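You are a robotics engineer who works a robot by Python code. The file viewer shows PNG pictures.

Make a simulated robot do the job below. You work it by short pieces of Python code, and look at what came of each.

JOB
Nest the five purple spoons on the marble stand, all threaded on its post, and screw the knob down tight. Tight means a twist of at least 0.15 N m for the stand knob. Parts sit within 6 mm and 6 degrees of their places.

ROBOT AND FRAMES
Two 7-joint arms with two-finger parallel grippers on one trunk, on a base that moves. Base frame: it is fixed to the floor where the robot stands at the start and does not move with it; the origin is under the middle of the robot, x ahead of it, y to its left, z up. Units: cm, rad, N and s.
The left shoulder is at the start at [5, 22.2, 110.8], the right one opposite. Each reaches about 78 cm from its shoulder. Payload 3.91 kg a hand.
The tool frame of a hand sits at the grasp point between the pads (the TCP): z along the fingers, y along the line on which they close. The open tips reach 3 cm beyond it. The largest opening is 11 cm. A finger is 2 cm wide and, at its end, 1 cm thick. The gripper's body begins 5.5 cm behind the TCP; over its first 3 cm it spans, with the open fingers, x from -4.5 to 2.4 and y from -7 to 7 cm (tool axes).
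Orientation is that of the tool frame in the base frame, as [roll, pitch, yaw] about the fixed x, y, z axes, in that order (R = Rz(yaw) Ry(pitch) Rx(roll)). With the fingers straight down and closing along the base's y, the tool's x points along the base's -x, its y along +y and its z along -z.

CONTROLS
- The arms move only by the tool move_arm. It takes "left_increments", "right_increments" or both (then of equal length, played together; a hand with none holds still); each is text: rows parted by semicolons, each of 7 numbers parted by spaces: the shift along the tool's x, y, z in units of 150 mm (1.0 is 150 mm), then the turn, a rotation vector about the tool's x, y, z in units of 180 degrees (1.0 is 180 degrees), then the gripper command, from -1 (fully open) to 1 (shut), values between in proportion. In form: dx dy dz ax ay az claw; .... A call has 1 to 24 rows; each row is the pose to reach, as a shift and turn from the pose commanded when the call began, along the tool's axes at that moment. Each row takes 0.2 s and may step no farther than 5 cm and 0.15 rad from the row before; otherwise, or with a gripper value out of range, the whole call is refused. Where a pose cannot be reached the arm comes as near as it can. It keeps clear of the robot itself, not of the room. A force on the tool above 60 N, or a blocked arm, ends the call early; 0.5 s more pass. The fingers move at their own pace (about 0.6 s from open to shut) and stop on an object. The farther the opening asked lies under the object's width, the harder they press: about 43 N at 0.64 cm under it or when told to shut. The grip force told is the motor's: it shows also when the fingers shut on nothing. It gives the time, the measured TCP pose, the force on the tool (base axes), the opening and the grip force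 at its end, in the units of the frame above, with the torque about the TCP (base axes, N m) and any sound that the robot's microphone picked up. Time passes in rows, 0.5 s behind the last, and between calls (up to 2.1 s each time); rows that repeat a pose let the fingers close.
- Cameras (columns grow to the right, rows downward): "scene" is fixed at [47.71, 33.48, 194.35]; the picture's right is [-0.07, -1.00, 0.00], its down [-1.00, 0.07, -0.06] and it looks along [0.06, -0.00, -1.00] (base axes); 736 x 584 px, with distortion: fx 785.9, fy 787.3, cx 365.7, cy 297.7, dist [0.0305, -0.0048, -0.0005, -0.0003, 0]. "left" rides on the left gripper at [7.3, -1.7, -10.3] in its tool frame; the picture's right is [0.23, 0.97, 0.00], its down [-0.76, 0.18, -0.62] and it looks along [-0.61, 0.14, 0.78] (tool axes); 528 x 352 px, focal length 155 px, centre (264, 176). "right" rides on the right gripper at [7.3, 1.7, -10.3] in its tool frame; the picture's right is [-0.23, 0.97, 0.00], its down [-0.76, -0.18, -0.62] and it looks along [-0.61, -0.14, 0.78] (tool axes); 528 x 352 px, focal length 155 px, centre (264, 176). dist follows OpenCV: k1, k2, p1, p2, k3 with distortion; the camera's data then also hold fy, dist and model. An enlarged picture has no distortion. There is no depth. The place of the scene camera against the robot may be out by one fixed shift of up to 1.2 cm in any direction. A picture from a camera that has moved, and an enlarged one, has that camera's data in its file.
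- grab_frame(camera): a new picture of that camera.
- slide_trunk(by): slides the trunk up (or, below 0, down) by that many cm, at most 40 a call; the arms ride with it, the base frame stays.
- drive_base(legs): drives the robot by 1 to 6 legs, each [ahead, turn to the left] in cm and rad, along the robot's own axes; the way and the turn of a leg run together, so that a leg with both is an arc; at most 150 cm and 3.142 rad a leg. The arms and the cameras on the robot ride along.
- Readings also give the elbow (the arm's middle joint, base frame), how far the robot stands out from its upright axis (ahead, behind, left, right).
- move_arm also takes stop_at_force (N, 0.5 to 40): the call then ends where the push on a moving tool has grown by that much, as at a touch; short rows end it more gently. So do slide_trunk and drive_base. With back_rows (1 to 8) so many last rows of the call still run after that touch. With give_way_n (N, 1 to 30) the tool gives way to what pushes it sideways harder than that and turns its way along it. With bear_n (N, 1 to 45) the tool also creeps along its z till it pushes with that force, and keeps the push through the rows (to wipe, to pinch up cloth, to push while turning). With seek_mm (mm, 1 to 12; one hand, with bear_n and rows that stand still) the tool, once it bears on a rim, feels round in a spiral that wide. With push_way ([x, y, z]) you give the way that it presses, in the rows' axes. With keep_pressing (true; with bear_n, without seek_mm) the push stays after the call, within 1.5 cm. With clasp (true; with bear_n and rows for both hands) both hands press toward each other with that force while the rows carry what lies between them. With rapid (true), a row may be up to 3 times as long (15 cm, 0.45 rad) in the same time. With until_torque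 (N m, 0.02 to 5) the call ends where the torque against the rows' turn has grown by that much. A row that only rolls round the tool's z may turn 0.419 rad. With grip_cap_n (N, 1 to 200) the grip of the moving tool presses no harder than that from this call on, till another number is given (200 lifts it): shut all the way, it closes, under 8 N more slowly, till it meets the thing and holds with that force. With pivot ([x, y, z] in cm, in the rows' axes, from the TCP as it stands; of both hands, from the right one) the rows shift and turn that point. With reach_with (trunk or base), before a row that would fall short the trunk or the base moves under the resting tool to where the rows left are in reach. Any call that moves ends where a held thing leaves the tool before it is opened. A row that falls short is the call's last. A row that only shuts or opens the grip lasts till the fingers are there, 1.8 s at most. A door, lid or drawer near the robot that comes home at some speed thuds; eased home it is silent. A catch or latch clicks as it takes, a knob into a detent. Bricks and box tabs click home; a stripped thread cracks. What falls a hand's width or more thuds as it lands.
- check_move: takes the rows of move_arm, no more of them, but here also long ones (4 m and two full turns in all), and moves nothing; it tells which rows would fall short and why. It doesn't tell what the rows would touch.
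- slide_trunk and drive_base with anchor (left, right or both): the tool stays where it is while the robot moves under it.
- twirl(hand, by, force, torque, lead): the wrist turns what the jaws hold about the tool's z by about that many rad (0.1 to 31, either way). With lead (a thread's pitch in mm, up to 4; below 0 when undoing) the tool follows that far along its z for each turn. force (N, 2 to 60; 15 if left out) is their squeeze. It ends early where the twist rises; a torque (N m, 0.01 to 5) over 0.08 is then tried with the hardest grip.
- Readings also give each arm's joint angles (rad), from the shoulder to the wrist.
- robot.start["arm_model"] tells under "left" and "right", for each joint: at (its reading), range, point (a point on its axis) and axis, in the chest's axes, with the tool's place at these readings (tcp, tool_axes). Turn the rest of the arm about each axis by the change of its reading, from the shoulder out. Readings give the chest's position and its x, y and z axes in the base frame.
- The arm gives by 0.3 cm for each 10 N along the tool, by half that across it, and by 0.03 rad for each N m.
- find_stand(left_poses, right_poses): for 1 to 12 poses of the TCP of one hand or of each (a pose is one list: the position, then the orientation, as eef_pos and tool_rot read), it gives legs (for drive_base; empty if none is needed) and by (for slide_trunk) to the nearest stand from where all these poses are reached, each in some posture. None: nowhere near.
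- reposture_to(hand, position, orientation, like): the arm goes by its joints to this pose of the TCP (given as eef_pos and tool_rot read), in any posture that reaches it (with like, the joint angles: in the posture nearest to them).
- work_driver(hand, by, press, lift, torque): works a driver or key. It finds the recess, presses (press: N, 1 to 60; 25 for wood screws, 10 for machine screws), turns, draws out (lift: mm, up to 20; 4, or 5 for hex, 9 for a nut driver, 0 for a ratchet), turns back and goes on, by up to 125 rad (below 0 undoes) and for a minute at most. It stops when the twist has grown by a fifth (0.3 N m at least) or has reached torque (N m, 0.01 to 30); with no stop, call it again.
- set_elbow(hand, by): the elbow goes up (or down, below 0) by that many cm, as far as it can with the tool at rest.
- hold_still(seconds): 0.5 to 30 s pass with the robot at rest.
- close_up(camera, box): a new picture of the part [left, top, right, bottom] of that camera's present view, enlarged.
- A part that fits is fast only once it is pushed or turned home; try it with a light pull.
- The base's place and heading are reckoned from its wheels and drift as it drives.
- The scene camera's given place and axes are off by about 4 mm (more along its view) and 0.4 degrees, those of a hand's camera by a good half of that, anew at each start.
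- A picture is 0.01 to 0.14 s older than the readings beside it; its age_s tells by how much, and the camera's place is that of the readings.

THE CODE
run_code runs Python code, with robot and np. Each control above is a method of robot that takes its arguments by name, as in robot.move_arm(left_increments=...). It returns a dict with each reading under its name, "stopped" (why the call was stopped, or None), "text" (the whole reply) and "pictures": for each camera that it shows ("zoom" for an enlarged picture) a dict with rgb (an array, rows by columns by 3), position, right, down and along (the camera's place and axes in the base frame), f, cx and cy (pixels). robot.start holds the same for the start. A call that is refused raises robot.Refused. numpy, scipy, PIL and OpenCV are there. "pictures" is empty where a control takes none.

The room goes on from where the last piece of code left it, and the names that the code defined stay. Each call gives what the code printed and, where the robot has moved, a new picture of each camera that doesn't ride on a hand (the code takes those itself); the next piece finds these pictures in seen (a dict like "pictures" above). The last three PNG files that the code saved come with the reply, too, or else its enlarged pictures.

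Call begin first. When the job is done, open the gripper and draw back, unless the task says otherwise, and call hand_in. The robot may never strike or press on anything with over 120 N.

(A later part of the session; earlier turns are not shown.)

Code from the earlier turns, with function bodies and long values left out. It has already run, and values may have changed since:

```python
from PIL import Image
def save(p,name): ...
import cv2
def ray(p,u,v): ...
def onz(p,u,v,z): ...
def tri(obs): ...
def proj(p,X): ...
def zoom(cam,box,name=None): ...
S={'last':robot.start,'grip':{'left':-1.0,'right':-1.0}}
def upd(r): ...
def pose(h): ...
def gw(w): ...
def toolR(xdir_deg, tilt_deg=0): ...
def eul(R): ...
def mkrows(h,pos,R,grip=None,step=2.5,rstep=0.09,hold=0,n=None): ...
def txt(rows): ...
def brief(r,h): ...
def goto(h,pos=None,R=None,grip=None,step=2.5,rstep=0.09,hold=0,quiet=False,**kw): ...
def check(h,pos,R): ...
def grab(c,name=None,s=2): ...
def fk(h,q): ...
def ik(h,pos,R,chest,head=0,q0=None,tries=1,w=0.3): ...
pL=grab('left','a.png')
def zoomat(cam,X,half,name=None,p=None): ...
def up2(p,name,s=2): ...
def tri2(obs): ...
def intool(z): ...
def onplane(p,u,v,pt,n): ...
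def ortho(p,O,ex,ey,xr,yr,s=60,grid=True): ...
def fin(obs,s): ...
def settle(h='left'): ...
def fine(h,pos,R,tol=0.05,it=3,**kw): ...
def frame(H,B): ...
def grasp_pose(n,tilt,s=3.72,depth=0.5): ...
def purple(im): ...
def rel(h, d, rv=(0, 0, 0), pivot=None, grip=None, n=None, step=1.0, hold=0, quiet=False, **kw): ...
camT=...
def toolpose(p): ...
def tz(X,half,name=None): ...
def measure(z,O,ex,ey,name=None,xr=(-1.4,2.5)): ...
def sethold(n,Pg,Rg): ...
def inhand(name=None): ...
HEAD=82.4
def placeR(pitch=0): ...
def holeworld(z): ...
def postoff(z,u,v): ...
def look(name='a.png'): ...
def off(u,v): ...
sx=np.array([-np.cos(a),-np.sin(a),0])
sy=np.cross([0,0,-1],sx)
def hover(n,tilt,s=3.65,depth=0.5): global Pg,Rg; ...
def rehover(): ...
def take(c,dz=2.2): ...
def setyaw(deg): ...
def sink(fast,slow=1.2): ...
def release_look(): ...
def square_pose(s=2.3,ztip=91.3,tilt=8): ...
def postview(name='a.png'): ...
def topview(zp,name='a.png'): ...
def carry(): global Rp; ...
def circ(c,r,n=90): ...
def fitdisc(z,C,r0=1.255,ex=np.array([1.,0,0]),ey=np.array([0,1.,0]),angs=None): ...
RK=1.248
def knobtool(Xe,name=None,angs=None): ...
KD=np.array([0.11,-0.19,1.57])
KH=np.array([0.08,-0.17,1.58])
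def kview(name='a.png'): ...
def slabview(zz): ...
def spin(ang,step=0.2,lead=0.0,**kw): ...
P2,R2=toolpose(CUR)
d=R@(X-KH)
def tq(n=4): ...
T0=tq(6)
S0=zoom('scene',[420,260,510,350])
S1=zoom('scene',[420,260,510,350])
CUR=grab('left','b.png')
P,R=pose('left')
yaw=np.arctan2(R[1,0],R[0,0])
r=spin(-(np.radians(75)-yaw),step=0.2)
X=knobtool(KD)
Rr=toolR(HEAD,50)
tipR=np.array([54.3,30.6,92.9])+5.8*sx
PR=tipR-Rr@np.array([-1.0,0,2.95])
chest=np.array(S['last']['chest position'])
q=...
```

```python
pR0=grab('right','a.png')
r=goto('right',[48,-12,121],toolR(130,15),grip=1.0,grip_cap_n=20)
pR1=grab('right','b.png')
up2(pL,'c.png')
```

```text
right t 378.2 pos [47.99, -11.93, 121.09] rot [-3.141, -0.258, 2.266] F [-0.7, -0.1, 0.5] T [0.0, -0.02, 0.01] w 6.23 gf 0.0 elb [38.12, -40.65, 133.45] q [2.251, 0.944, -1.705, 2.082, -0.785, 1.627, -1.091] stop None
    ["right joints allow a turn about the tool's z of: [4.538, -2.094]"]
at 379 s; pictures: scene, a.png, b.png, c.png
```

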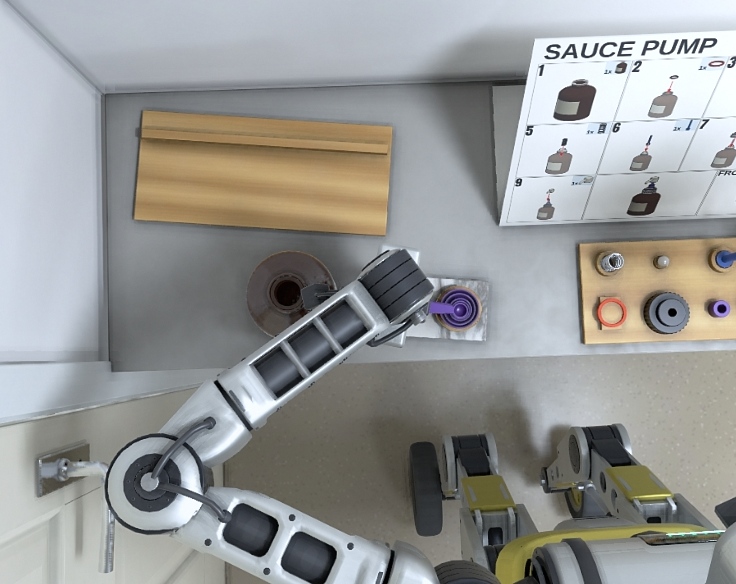

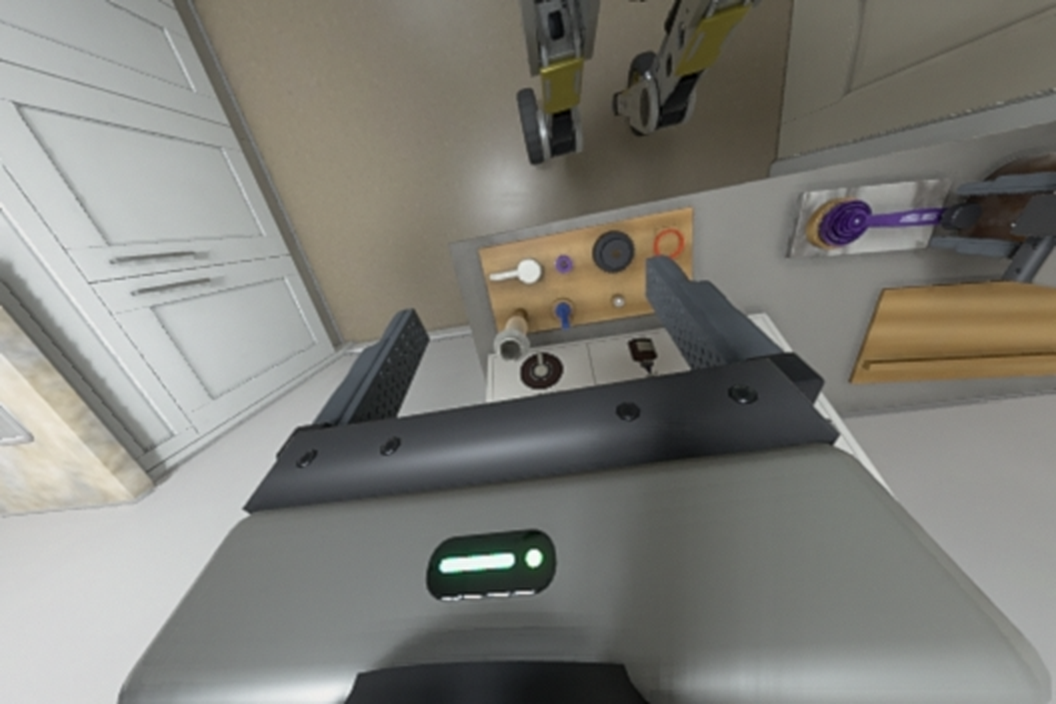

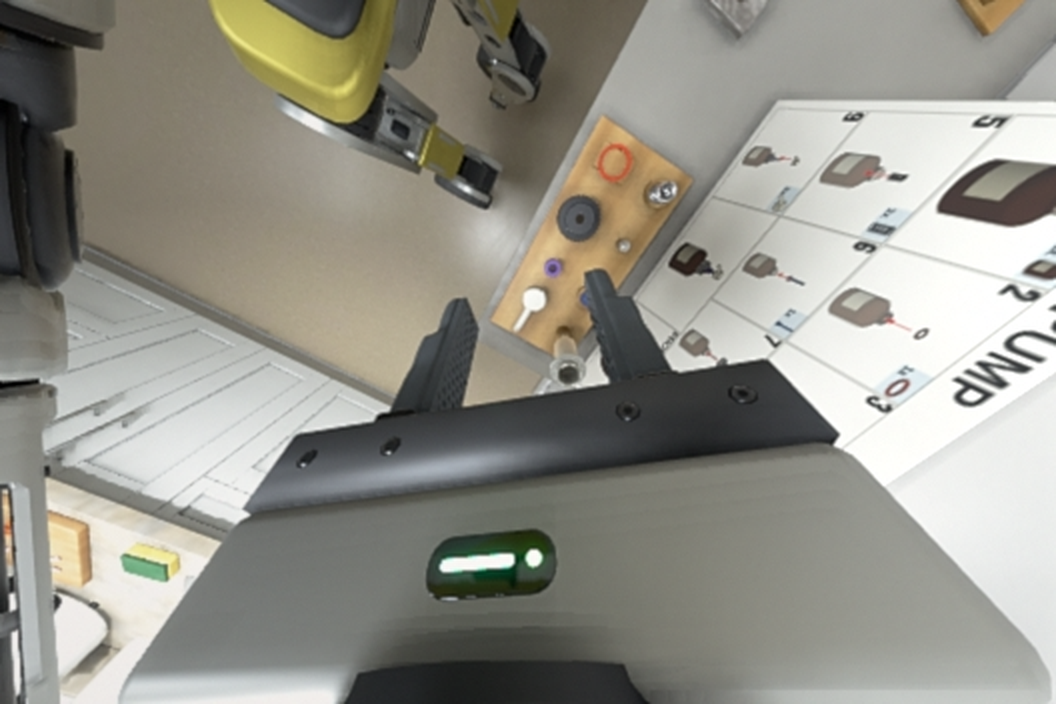

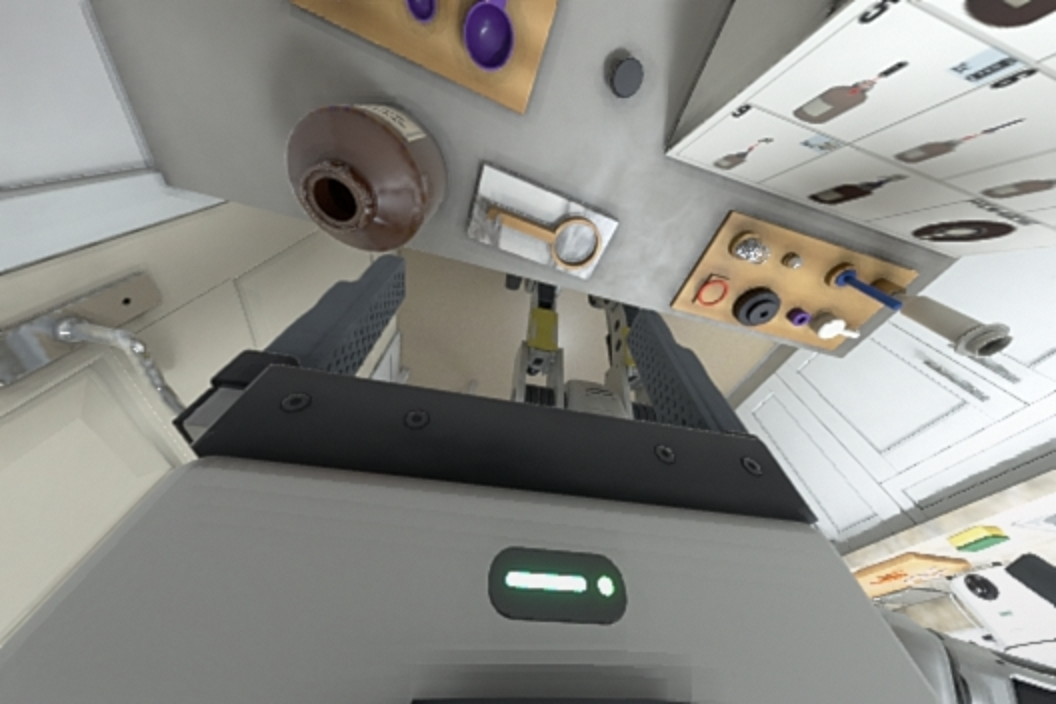

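```python
print('tube',tri2([(pR0,510,348),(pR1,569,373),(pL,990,342)]))
print('blue',tri2([(pR0,566,324),(pL,898,305)]))
print('spring',tri2([(pR1,663,194),(pL,754,251)]))
print('card corner',tri2([(pR1,778,100),(pL,667,153)]))
r=goto('right',[48,-5,118],toolR(82.4,25))
r=goto('right',[49,6,111],toolR(82.4,45))
print(S['last']['stands out'])
pR1=grab('right','b.png')
```

```text
tube (array([ 56.572, -20.843, 101.649]), [0.11, 0.06, 0.07])
blue (array([ 56.724, -14.09 ,  97.023]), [0.13, 0.13])
spring (array([57.488,  0.602, 90.968]), [0.18, 0.18])
card corner (array([63.957, 14.518, 87.92 ]), [0.03, 0.03])
right t 383.5 pos [48.07, -5.12, 117.98] rot [-3.138, -0.44, 1.44] F [-0.2, -0.1, 0.0] T [-0.03, -0.01, 0.0] w 0.0 gf 16.0 elb [37.61, -40.3, 134.64] q [2.337, 0.927, -1.85, 2.295, -0.929, 1.112, -0.173] stop None
    ["right joints allow a turn about the tool's z of: [3.665, -2.967]"]
right t 385.2 pos [48.87, 6.05, 110.93] rot [3.135, -0.785, 1.446] F [0.5, 0.5, 0.3] T [0.0, -0.02, -0.04] w 0.0 gf 16.2 elb [44.43, -34.04, 134.91] q [2.152, 0.637, -2.039, 2.358, -1.494, 0.415, 0.251] stop None
    ["right joints allow a turn about the tool's z of: [5.411, -3.142]"]
[41.6, 29.3, 55.1, 45.4]
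at 385 s; pictures: scene, b.png
```

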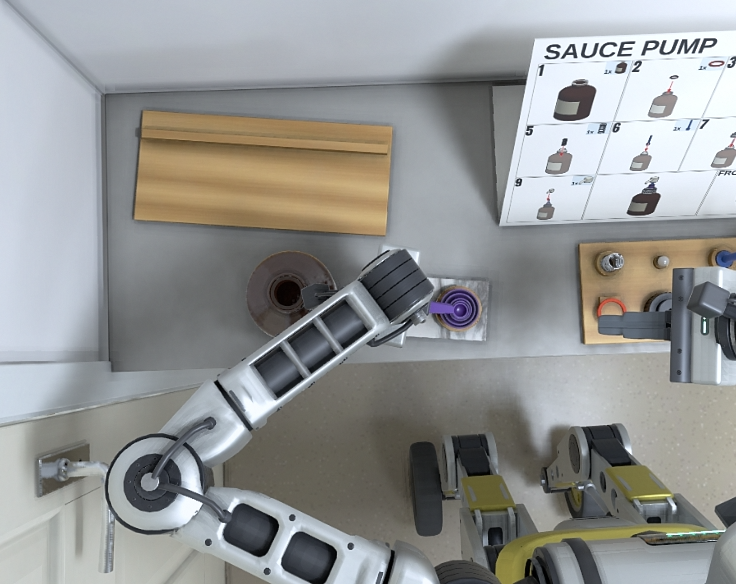

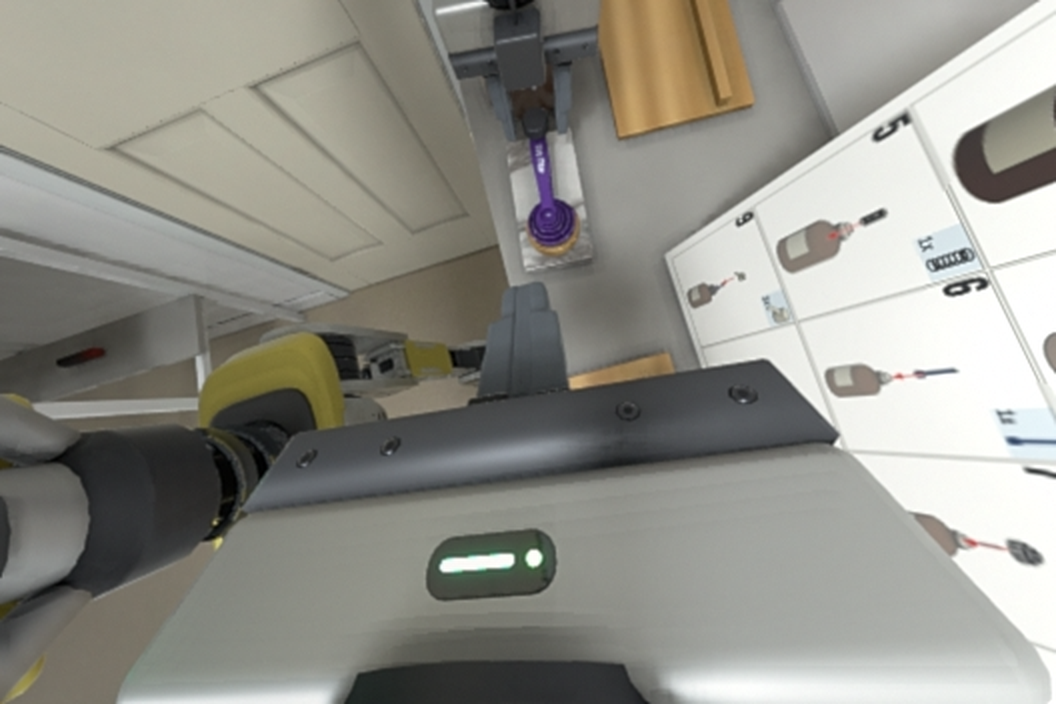

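```python
r=goto('right',[52,16,103],Rr,step=2)
r=goto('right',PR+[0,0,2.0],Rr,step=1,stop_at_force=5)
pR1=grab('right','a.png')
ZR=zoomat('right',[53.8,26.5,93],55,p=pR1);up2(ZR,'b.png')
Image.fromarray(ortho(ZR,[54.3,30.6,92.85],sx,sy,(-2,13.5),(-4,4),s=65)).save('c.png')
```

```text
right t 387.1 pos [51.94, 16.08, 103.07] rot [-3.131, -0.868, 1.429] F [0.4, -0.3, 0.6] T [-0.02, -0.02, 0.02] w 0.0 gf 16.1 elb [52.06, -25.11, 126.29] q [1.751, 0.305, -1.967, 2.059, -2.129, 0.394, 0.705] stop None
    ["right joints allow a turn about the tool's z of: [3.316, -4.538]"]
right t 391.2 pos [53.44, 23.22, 97.5] rot [3.141, -0.878, 1.436] F [0.7, 0.4, 0.0] T [0.03, 0.02, 0.0] w 0.0 gf 16.0 elb [53.04, -17.96, 120.23] q [1.539, 0.07, -1.957, 1.754, -2.236, 0.389, 0.696] stop None
    ["right joints allow a turn about the tool's z of: [3.316, -4.538]"]
at 391 s; pictures: scene, a.png, b.png, c.png
```

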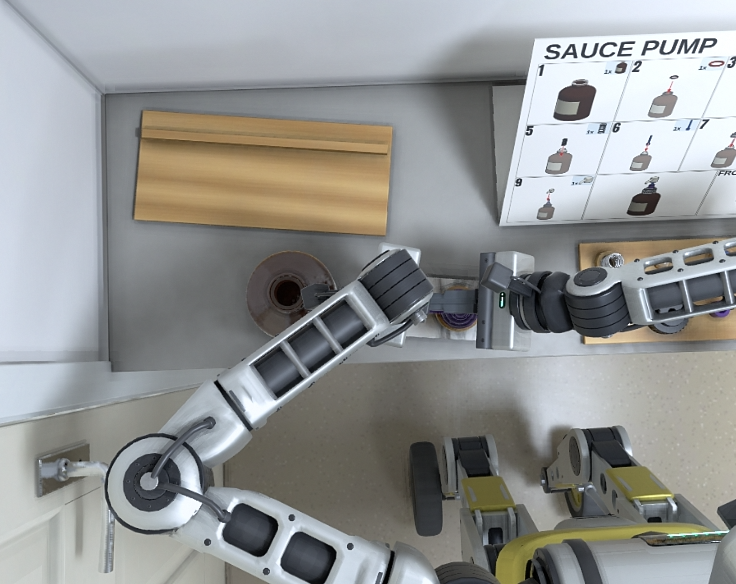

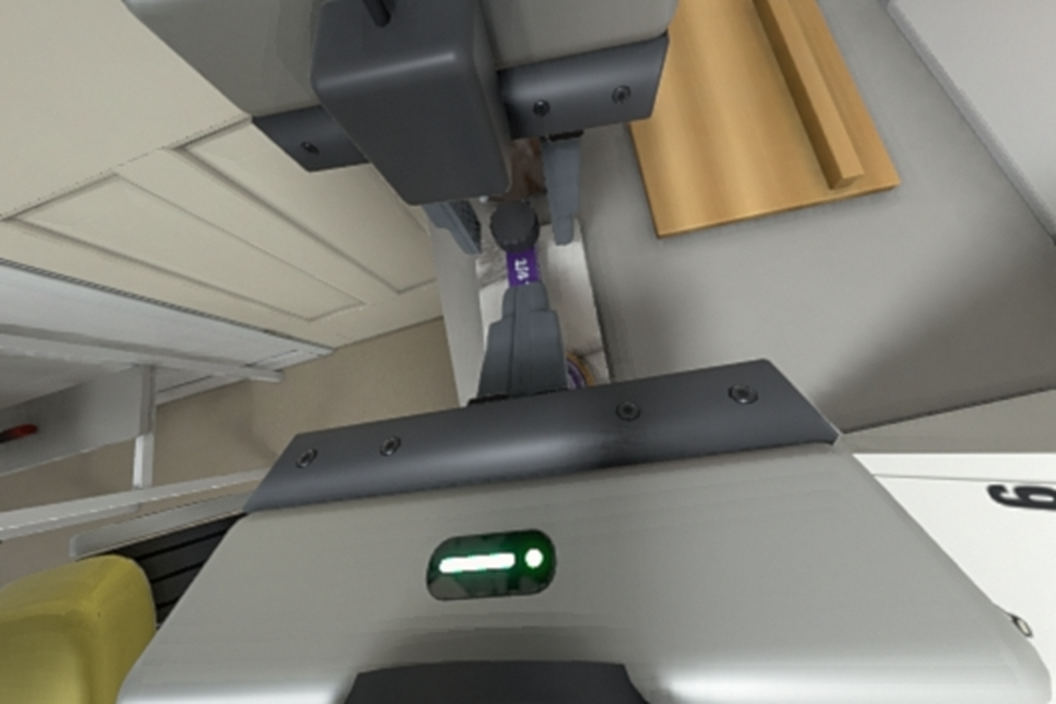

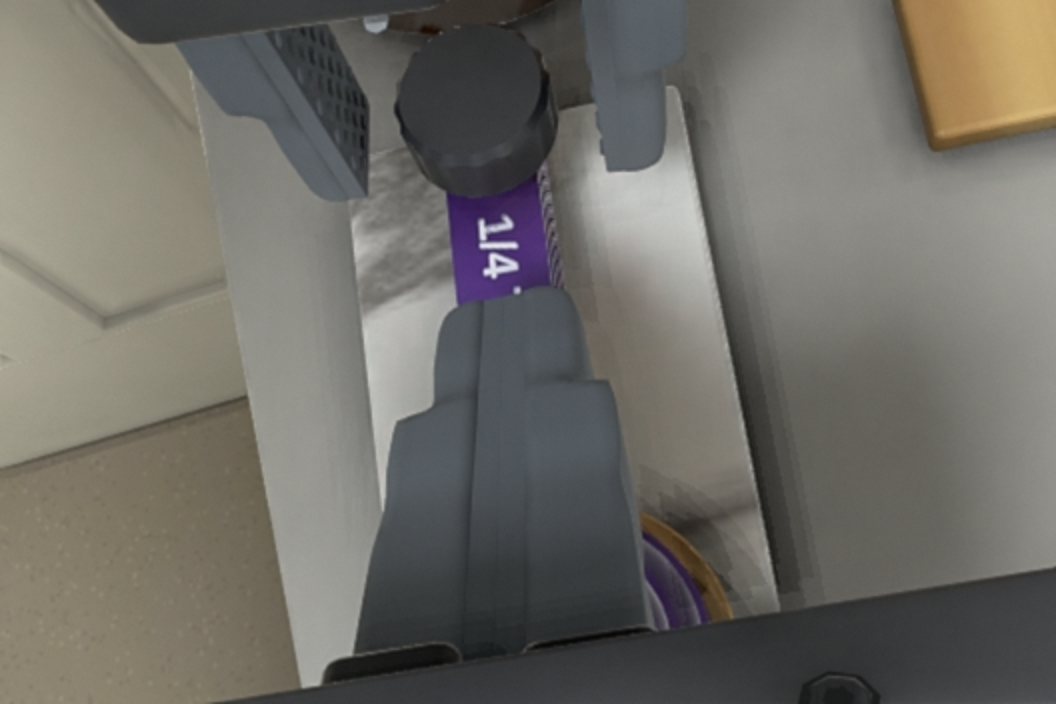

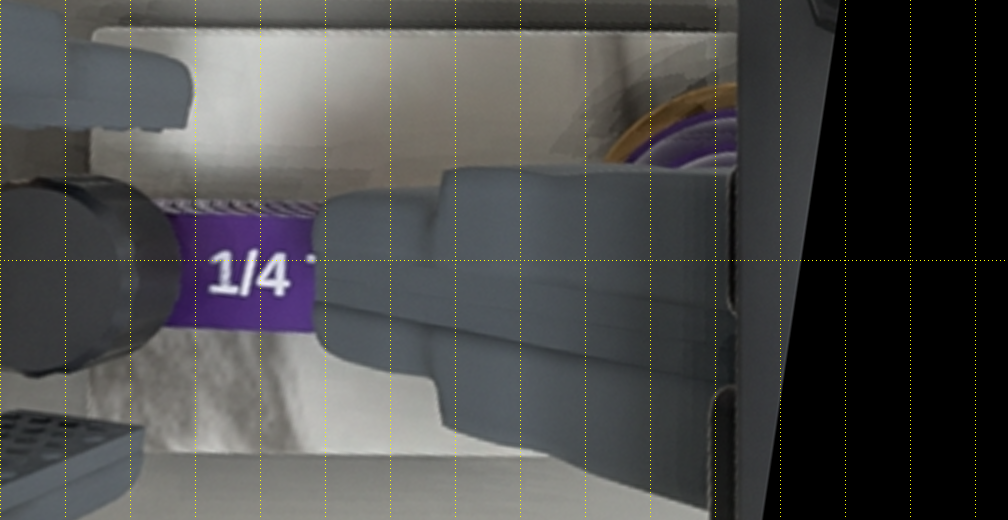

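```python
rel('right',0.45*sy+[0,0,-1.0],step=0.4,quiet=True,stop_at_force=3)
r=rel('right',[0,0,-1.6],step=0.1,stop_at_force=3)
P,R=pose('right');print('tip',P+R@np.array([-1.0,0,2.95]))
ZR=zoomat('right',[53.8,26.5,93],55);up2(ZR,'a.png')
```

```text
right t 395.2 pos [53.12, 23.19, 95.65] rot [3.141, -0.878, 1.436] F [-0.3, 0.0, 1.0] T [-0.03, 0.0, -0.01] w 0.0 gf 15.7 elb [53.0, -17.91, 118.45] q [1.499, 0.066, -1.962, 1.747, -2.299, 0.398, 0.723] stop stopped in row 13 (right hand): the force on the tool changed by as much as was asked; the commanded pose now lies on the row's line, as far along as the tool got
    ["right joints allow a turn about the tool's z of: [3.316, -4.538]", "stopped in row 13 (right hand): the force on the tool changed by as much as was asked; the commanded pose now lies on the row's line, as far along as the tool got"]
tip [53.341 24.806 92.996]
at 395 s; pictures: scene, a.png
```

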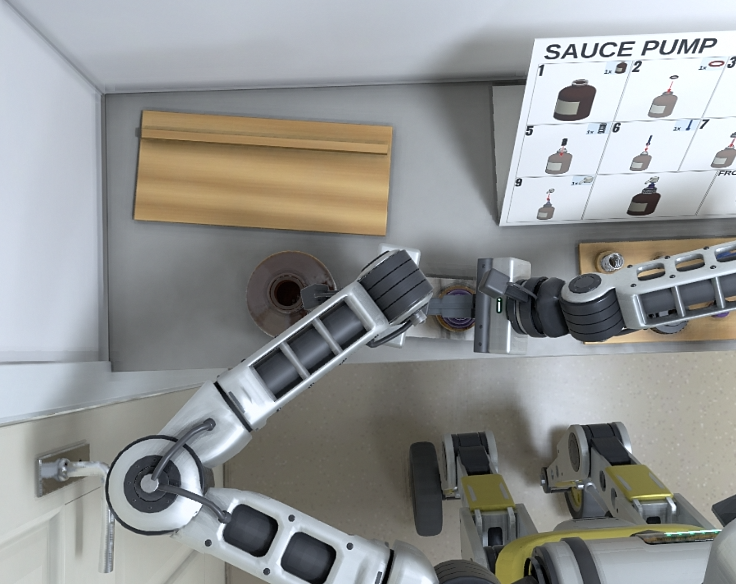

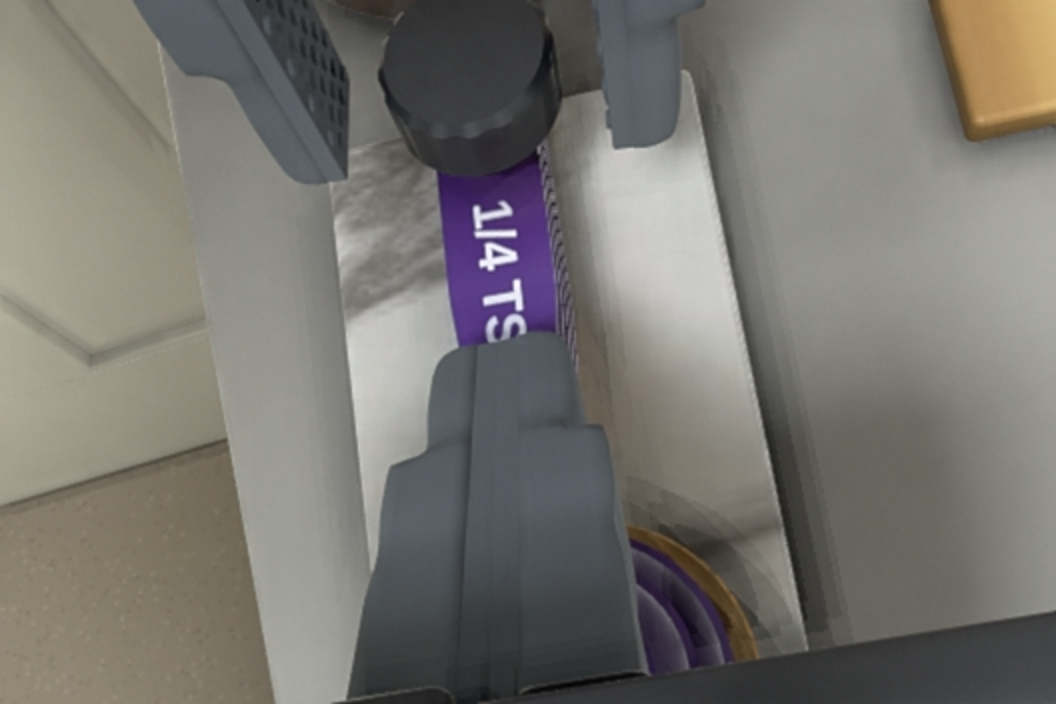

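```python
P,R=pose('right');pw=[float(v) for v in R.T@np.array([0,0,-1.])]
r=rel('right',[0,0,0],n=8,bear_n=15,push_way=pw,keep_pressing=True)
X=knobtool(KD);P,R=pose('left');d=R@(X-np.array([0.1,-0.17,1.54]));print(d)
if np.linalg.norm(d[:2])>0.04: rel('left',[d[0],d[1],0],quiet=True,hold=1)
X=knobtool(KD)
T0=tq(4);print('open',T0,S['last']['right_wrist_force'])
rel('left',[0,0,0],grip=1.0,grip_cap_n=45)
print('closed',tq(3),S['last']['right_wrist_force'])
def tighten(n,da,lim):
    for i in range(n):
        r=robot.move_arm(left_increments=txt([[0,0,0,0,0,da*k/3/np.pi,1] for k in (1,2,3)]),until_torque=lim);upd(r)
        t,f=tq(3);print(i,'yaw',r['left_tool_rot'][2],'Tend',r['left_torque'][2],'T',t,'F',f,'FR',S['last']['right_wrist_force'],r['stopped'],[l for l in r['text'].split('\n') if 'sound' in l or 'heard' in l])
        if max(t[2],r['left_torque'][2]-0.04)>lim or r['stopped']: break
tighten(8,0.1,0.2)
ZR=zoomat('right',[53.8,26.5,93],55);up2(ZR,'a.png')
```

```text
right t 397.0 pos [53.04, 23.24, 95.45] rot [3.136, -0.897, 1.445] F [0.6, 0.2, 13.1] T [0.26, -0.03, 0.0] w 0.0 gf 15.8 elb [52.94, -18.27, 117.51] q [1.473, 0.075, -1.95, 1.747, -2.328, 0.394, 0.719] stop None
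    ["right joints allow a turn about the tool's z of: [3.316, -4.538]"]
knob in tool [ 0.25  -0.094  1.454] r 1.260 n 57 e 0.000
[0.113 0.124 0.086]
knob in tool [ 0.052 -0.207  1.494] r 1.256 n 63 e 0.000
open (array([0.013, 0.018, 0.013]), array([-0.4  , -0.25 , -0.125])) [0.1, 1.8, 14.0]
left t 400.8 pos [54.25, 30.74, 96.45] rot [-3.128, -0.007, 1.309] F [-3.8, 0.2, -0.8] T [0.01, 0.02, 0.03] w 2.67 gf 43.2 elb [37.62, 53.2, 120.3] q [1.51, 1.162, -1.723, 2.14, -1.7, 1.424, 2.307] stop None
    ["left joints allow a turn about the tool's z of: [5.236, -0.698]"]
closed (array([-0.013, -0.02 ,  0.003]), array([-4.333,  2.033, -0.2  ])) [0.7, 0.7, 14.1]
0 yaw 1.254 Tend -0.1 T [ 0.007  0.03  -0.043] F [-0.933  2.3    1.567] FR [0.6, 0.0, 15.8] stopped in row 3 (left hand): the torque grew by the amount asked; the commanded pose is now the measured one []
at 405 s; pictures: scene, a.png
```

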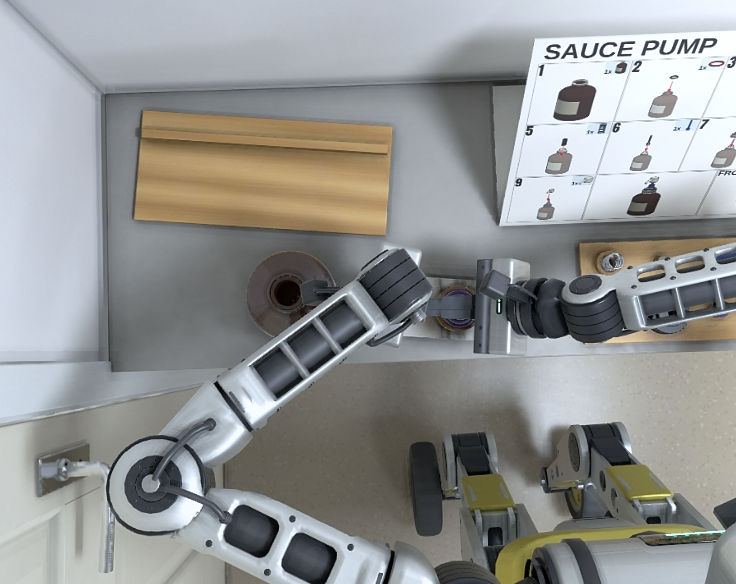

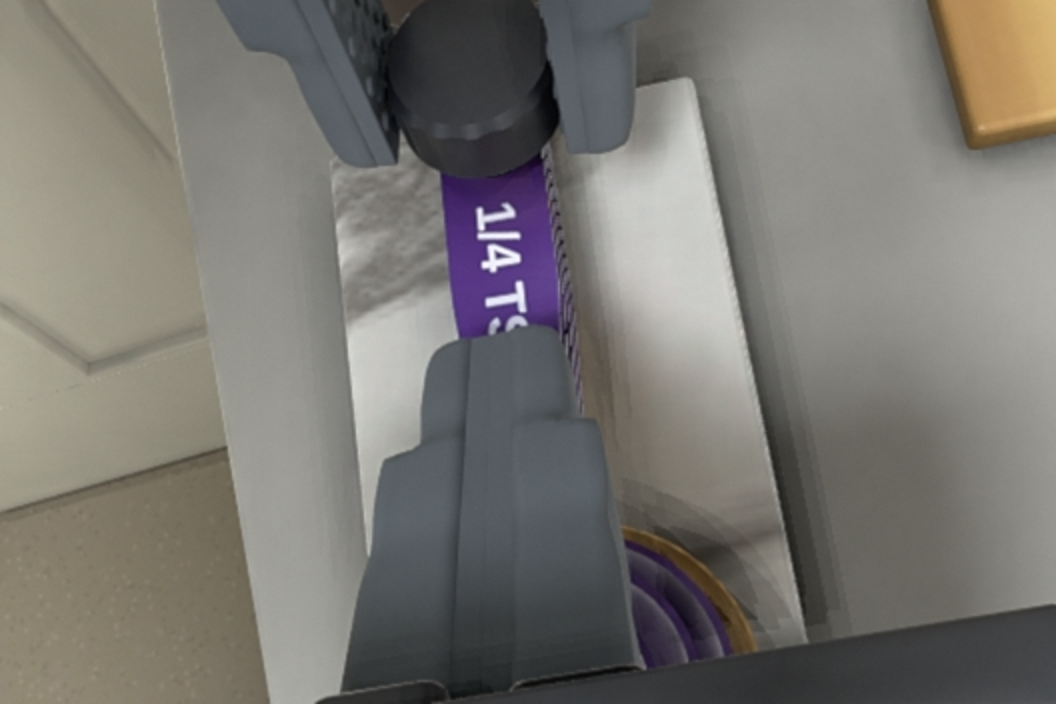

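```python
K_a=tz(KD,29)
for i in range(12):
    r=upd(robot.move_arm(left_increments=txt([[0,0,0,0,0,0.008*k/2/np.pi,1] for k in (1,2)]),until_torque=0.3))
    t0=r['left_torque'][2];t,f=tq(2)
    print(i,'yaw',r['left_tool_rot'][2],'q7',r['left_joint angles'][6],'Tend',t0,'T',t,'F',f,'FR',S['last']['right_wrist_force'],r['stopped'],[l for l in r['text'].split('\n') if 'sound' in l or 'heard' in l])
    if max(t[2],t0-0.03)>0.22 or r['stopped']: break
K_b=tz(KD,29)
Image.fromarray(np.hstack([K_a['rgb'],K_b['rgb']])).save('a.png')
```

```text
0 yaw 1.256 q7 2.257 Tend 0.17 T [-0.01   0.025  0.085] F [-1.5   1.6  -0.45] FR [-0.2, -0.3, 16.3] None []
1 yaw 1.249 q7 2.25 Tend 0.21 T [0.025 0.07  0.075] F [-2.05  2.05  1.2 ] FR [0.2, -0.4, 16.2] None []
2 yaw 1.243 q7 2.243 Tend 0.17 T [-0.01  0.05  0.08] F [-1.85  1.9   1.45] FR [0.3, -1.0, 15.6] None []
3 yaw 1.233 q7 2.234 Tend 0.21 T [-0.015  0.04   0.08 ] F [-2.2  -1.55  0.95] FR [0.3, -0.6, 16.3] None []
4 yaw 1.226 q7 2.227 Tend 0.12 T [0.    0.035 0.095] F [2.45 1.65 1.4 ] FR [0.1, -0.2, 15.9] None []
5 yaw 1.22 q7 2.22 Tend 0.18 T [0.005 0.045 0.085] F [ 2.   -1.75  1.6 ] FR [-0.1, 0.2, 15.8] None []
6 yaw 1.21 q7 2.211 Tend 0.21 T [0.    0.015 0.115] F [ 1.85 -1.1   1.6 ] FR [-0.3, 0.5, 15.4] None []
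7 yaw 1.202 q7 2.204 Tend 0.11 T [-0.015  0.07   0.07 ] F [-0.65  1.9   2.1 ] FR [0.1, -0.2, 15.9] None []
8 yaw 1.195 q7 2.197 Tend 0.16 T [-0.02   0.     0.075] F [-0.95  1.9   0.25] FR [0.7, -0.5, 16.0] None []
9 yaw 1.184 q7 2.189 Tend 0.19 T [-0.02   0.005  0.05 ] F [-1.75  1.4   0.3 ] FR [0.2, -0.9, 16.5] None []
10 yaw 1.179 q7 2.182 Tend 0.17 T [-0.005  0.025  0.09 ] F [-1.65  1.6  -0.4 ] FR [-0.6, -0.3, 15.0] None []
11 yaw 1.17 q7 2.171 Tend 0.19 T [-0.01   0.055  0.095] F [-2.2  2.   1.4] FR [-0.4, 0.1, 15.4] None []
at 424 s; pictures: scene, a.png
```

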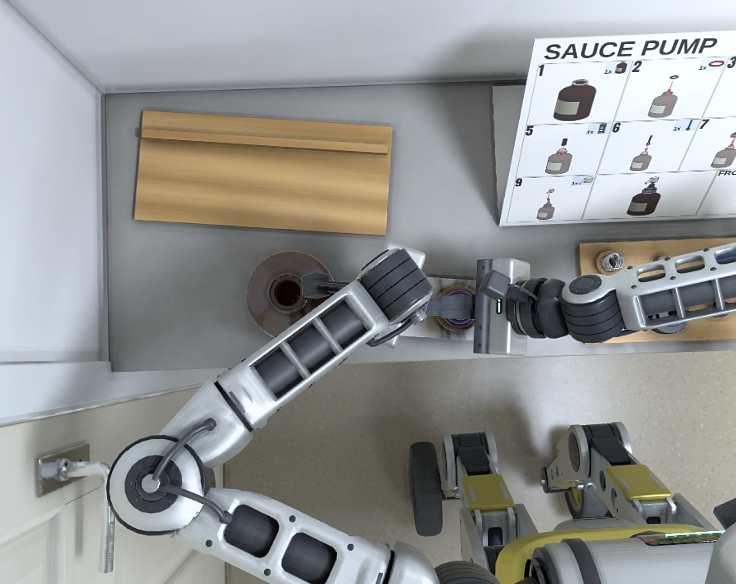

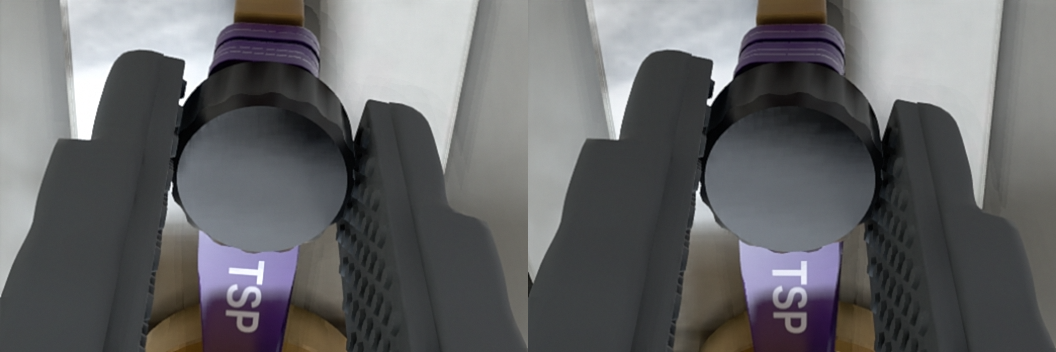

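```python
def polar(z,dz=0.15):
    d=intool(z);d['rgb']=z['rgb'];C,rr,n,e=fitdisc(d,KD);X=camT['position']+(C-camT['position'])*RK/rr
    a=np.radians(np.arange(-90,270,0.25));rs=np.arange(1.15,1.6,0.004)
    Pp=X+[0,0,dz]+rs[:,None,None]*np.stack([np.cos(a),np.sin(a),0*a],-1)[None]
    dd=Pp-d['position'];zz=dd@d['along']
    im=cv2.remap(z['rgb'],(d['cx']+d['f']*(dd@d['right'])/zz).astype('f4'),(d['cy']+d['f']*(dd@d['down'])/zz).astype('f4'),cv2.INTER_CUBIC)
    im=np.clip((im/255.)**0.55*255,0,255).astype('u1');im[::3,::80]=(255,255,0);return im
Image.fromarray(np.vstack([polar(K_a),polar(K_b)])).save('a.png')
```

```text
at 424 s; pictures: a.png
```

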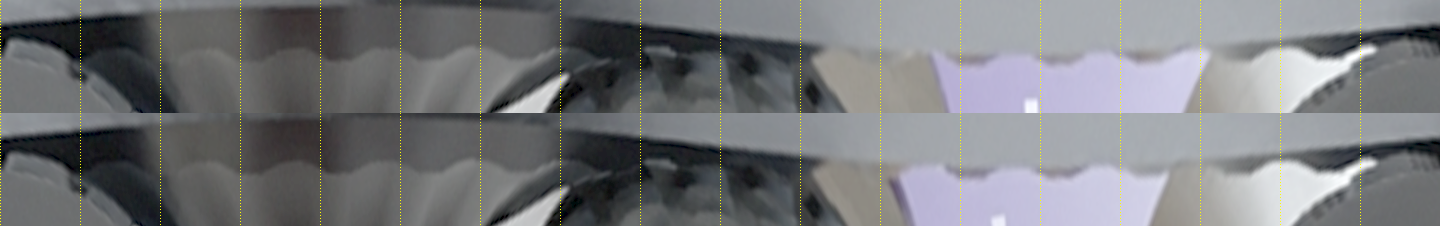

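```python
print(tq(3))
r=upd(robot.move_arm(left_increments=txt([[0,0,0,0,0,0.015*k/np.pi,1] for k in range(1,25)]),until_torque=0.22));brief(r,'left');print(r['right_wrist_force'])
print(tq(2))
K_c=tz(KD,29);Image.fromarray(np.vstack([polar(K_b),polar(K_c)])).save('a.png')
ZR=zoomat('right',[53.8,26.5,93],55);up2(ZR,'b.png')
```

```text
(array([-0.017,  0.063,  0.06 ]), array([-1.867,  2.333,  0.9  ]))
left t 433.7 pos [54.29, 30.72, 96.45] rot [-3.132, -0.006, 0.813] F [1.4, -2.3, -0.2] T [-0.04, -0.23, 0.21] w 2.68 gf 43.0 elb [37.54, 53.13, 120.32] q [1.497, 1.168, -1.709, 2.143, -1.707, 1.424, 1.812] stop None
    ["left joints allow a turn about the tool's z of: [4.712, -1.222]"]
[-0.2, -0.4, 15.6]
(array([-0.065, -0.205,  0.135]), array([ 1.5 , -2.75, -0.75]))
at 435 s; pictures: scene, a.png, b.png
```

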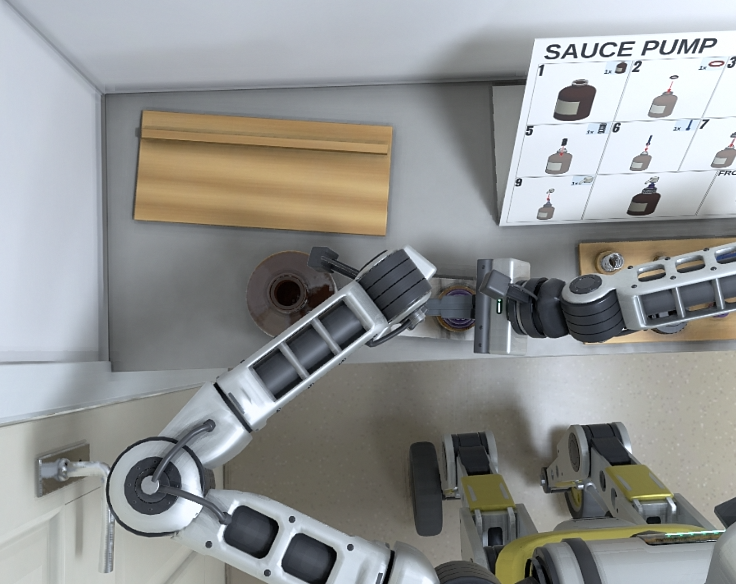

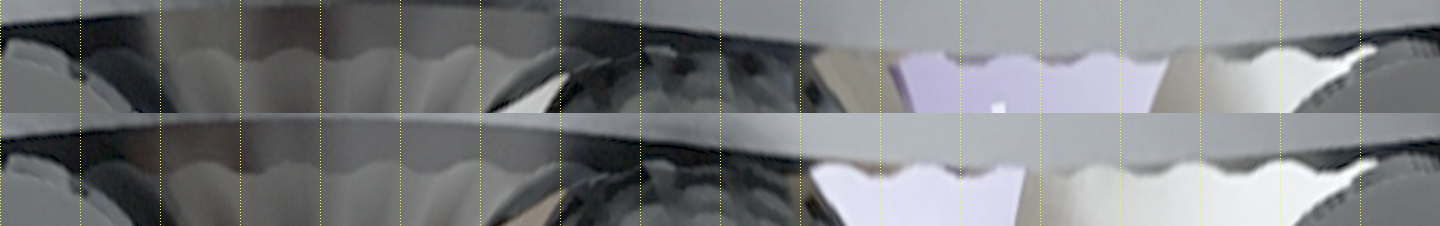

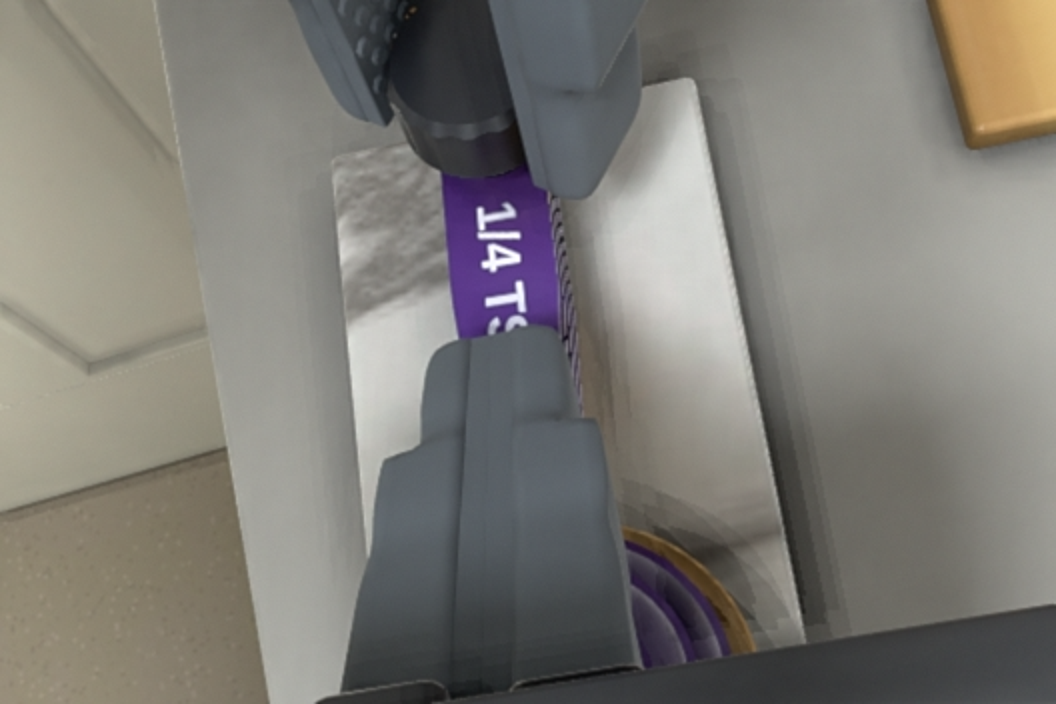

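```python
rel('left',[0,0,0],grip=gw(3.8),quiet=True)
r=spin(-0.4,step=0.2)
P,R=pose('left');w=np.cross(R[:,2],[0,0,-1.]);print('tilt',w)
rel('left',[0,0,0],rv=w,pivot=[0,0,2.2],quiet=True,hold=1)
for i in range(2):
    X=knobtool(KD);P,R=pose('left');d=R@(X-np.array([0.08,-0.17,1.54]));print(d)
    if abs((X-[0.08,-0.17,1.54])[1])>0.025 or abs(d[:2]).max()>0.1: rel('left',[d[0]*.8,d[1]*.8,0],quiet=True,hold=1)
    else: break
rel('left',[0,0,0],grip=1.0,grip_cap_n=45)
print('closed',tq(3),S['last']['right_wrist_force'])
for i in range(3):
    r=upd(robot.move_arm(left_increments=txt([[0,0,0,0,0,0.015*k/np.pi,1] for k in range(1,11)]),until_torque=0.3 if i==0 else 0.3-max(0,S['last']['left_torque'][2])));brief(r,'left')
    if r['stopped'] or r['left_torque'][2]>0.26: break
print(tq(2),S['last']['right_wrist_force'])
```

```text
left t 436.8 pos [54.22, 30.79, 96.42] rot [-3.129, -0.008, 1.203] F [0.9, -0.1, 0.3] T [0.0, -0.01, 0.02] w 3.81 gf 0.1 elb [37.62, 53.35, 120.39] q [1.515, 1.164, -1.728, 2.143, -1.703, 1.424, 2.203] stop None
    ["left joints allow a turn about the tool's z of: [5.061, -0.698]"]
tilt [-0.012 -0.009 -0.   ]
knob in tool [ 0.047 -0.135  1.509] r 1.255 n 58 e 0.005
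[ 0.021 -0.044  0.031]
knob in tool [ 0.037 -0.128  1.508] r 1.255 n 58 e 0.004
[ 0.023 -0.055  0.031]
left t 438.9 pos [54.25, 30.73, 96.43] rot [3.141, 0.002, 1.202] F [1.3, 0.2, 0.7] T [0.09, 0.01, 0.01] w 2.67 gf 43.0 elb [37.29, 53.5, 120.32] q [1.511, 1.176, -1.723, 2.149, -1.703, 1.407, 2.196] stop None
    ["left joints allow a turn about the tool's z of: [5.061, -0.698]"]
closed (array([ 0.04 ,  0.01 , -0.003]), array([1.   , 0.033, 0.367])) [0.2, -0.9, 14.9]
left t 444.0 pos [54.26, 30.73, 96.43] rot [3.14, 0.002, 1.077] F [-0.7, 1.6, -0.1] T [-0.01, 0.04, -0.11] w 2.67 gf 43.2 elb [37.39, 53.48, 120.14] q [1.508, 1.175, -1.719, 2.149, -1.705, 1.408, 2.073] stop stopped in row 10 (left hand): the torque grew by the amount asked; the commanded pose is now the measured one
    ["left joints allow a turn about the tool's z of: [5.061, -0.873]", 'stopped in row 10 (left hand): the torque grew by the amount asked; the commanded pose is now the measured one']
(array([-0.02,  0.03, -0.06]), array([-1.2 ,  1.  , -0.45])) [-0.6, 0.5, 16.3]
at 445 s; pictures: scene, 525_zoom.png, 527_zoom.png
```

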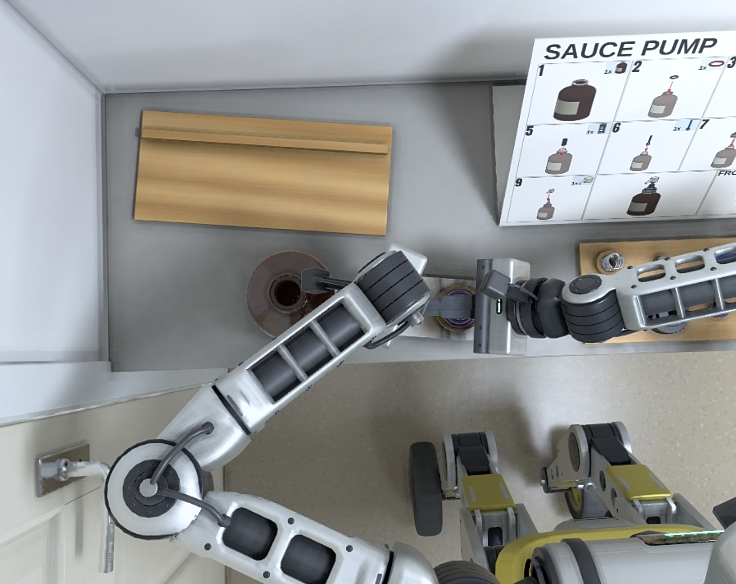

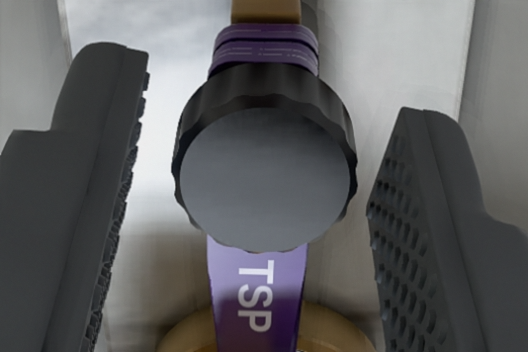

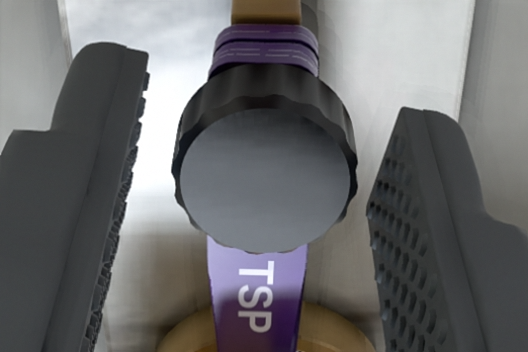

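```python
for i in range(2):
    r=upd(robot.move_arm(left_increments=txt([[0,0,0,0,0,0.01*k/np.pi,1] for k in range(1,3)]),until_torque=0.45));brief(r,'left')
rel('left',[0,0,0],grip=gw(4.3),quiet=True)
r=rel('right',[0,0,2.0],step=0.4)
r=goto('right',[52,16,103],Rr,step=1.5)
r=rel('left',[0,0,5],step=1)
ZS=zoom('scene',[420,260,510,350],'a.png')
```

```text
left t 445.6 pos [54.26, 30.72, 96.43] rot [3.138, 0.003, 1.074] F [-1.9, 1.0, -0.1] T [0.0, 0.02, 0.26] w 2.67 gf 42.9 elb [37.39, 53.48, 120.14] q [1.506, 1.175, -1.719, 2.149, -1.705, 1.408, 2.07] stop None
    ["left joints allow a turn about the tool's z of: [5.061, -0.873]"]
left t 446.2 pos [54.26, 30.72, 96.43] rot [3.138, 0.001, 1.055] F [-2.8, 2.0, 0.3] T [-0.05, 0.05, 0.26] w 2.67 gf 42.9 elb [37.39, 53.48, 120.14] q [1.506, 1.175, -1.717, 2.147, -1.705, 1.408, 2.049] stop None
    ["left joints allow a turn about the tool's z of: [5.061, -0.873]"]
right t 448.1 pos [53.07, 23.16, 96.75] rot [3.141, -0.876, 1.438] F [-0.5, 0.6, -0.9] T [0.01, -0.02, -0.03] w 0.0 gf 15.7 elb [52.91, -18.13, 119.14] q [1.522, 0.072, -1.946, 1.766, -2.262, 0.412, 0.707] stop None
    ["right joints allow a turn about the tool's z of: [3.316, -4.538]"]
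right t 449.9 pos [51.77, 16.03, 102.96] rot [3.141, -0.873, 1.435] F [0.4, 0.6, 0.5] T [0.03, -0.06, -0.01] w 0.0 gf 15.6 elb [51.73, -25.43, 125.16] q [1.716, 0.319, -1.943, 2.066, -2.154, 0.422, 0.695] stop None
    ["right joints allow a turn about the tool's z of: [3.316, -4.538]"]
left t 451.4 pos [54.43, 30.69, 101.38] rot [3.139, -0.001, 1.042] F [-0.2, -0.8, 0.1] T [0.0, 0.0, -0.01] w 4.29 gf 0.1 elb [36.93, 53.94, 121.69] q [1.588, 1.194, -1.639, 2.171, -1.597, 1.52, 2.033] stop None
    ["left joints allow a turn about the tool's z of: [4.887, -0.873]"]
at 451 s; pictures: scene, a.png
```

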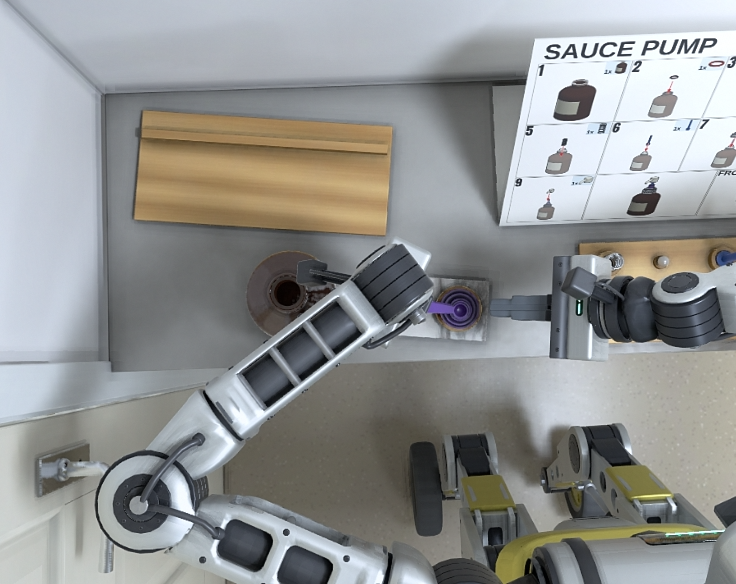

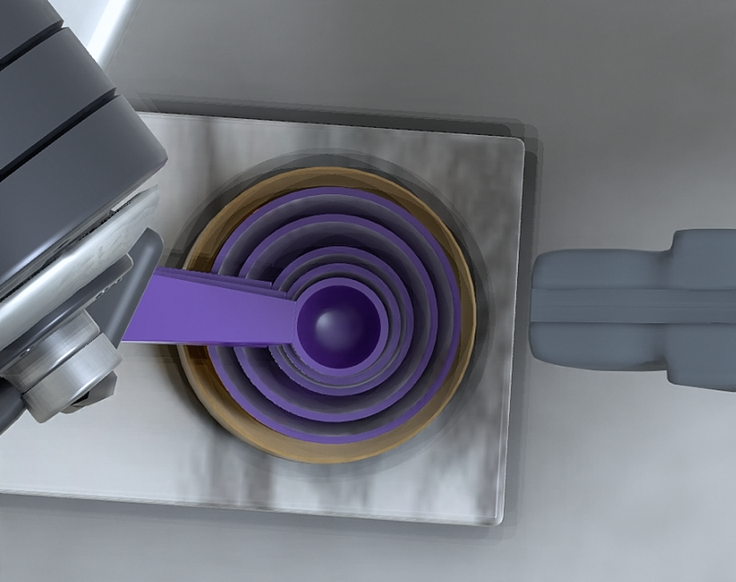

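```python
r=goto('right',[49,6,112],toolR(82.4,45),step=2,quiet=True)
r=goto('right',[46,-5,119],toolR(82.4,25),quiet=True,grip=-1.0)
goto('left',[55,27,104],toolR(82.4,0),grip=gw(8),quiet=True)
goto('left',[54.3,16.5,103],toolR(82.4,8),quiet=True)
pp=grab('left');ZT=zoomat('left',[53,22.5,92],48,p=pp);up2(ZT,'a.png')
goto('left',[60,26,103],toolR(40,0),quiet=True)
goto('left',[63,27,98],toolR(-7.6,-18),quiet=True,grip=gw(11))
pp=grab('left');Z3=zoomat('left',[53.3,26,92.5],40,p=pp);up2(Z3,'b.png');Z4=zoomat('left',[54.2,30,93],22,p=pp);up2(Z4,'c.png')
```

```text
at 463 s; pictures: scene, a.png, b.png, c.png
```

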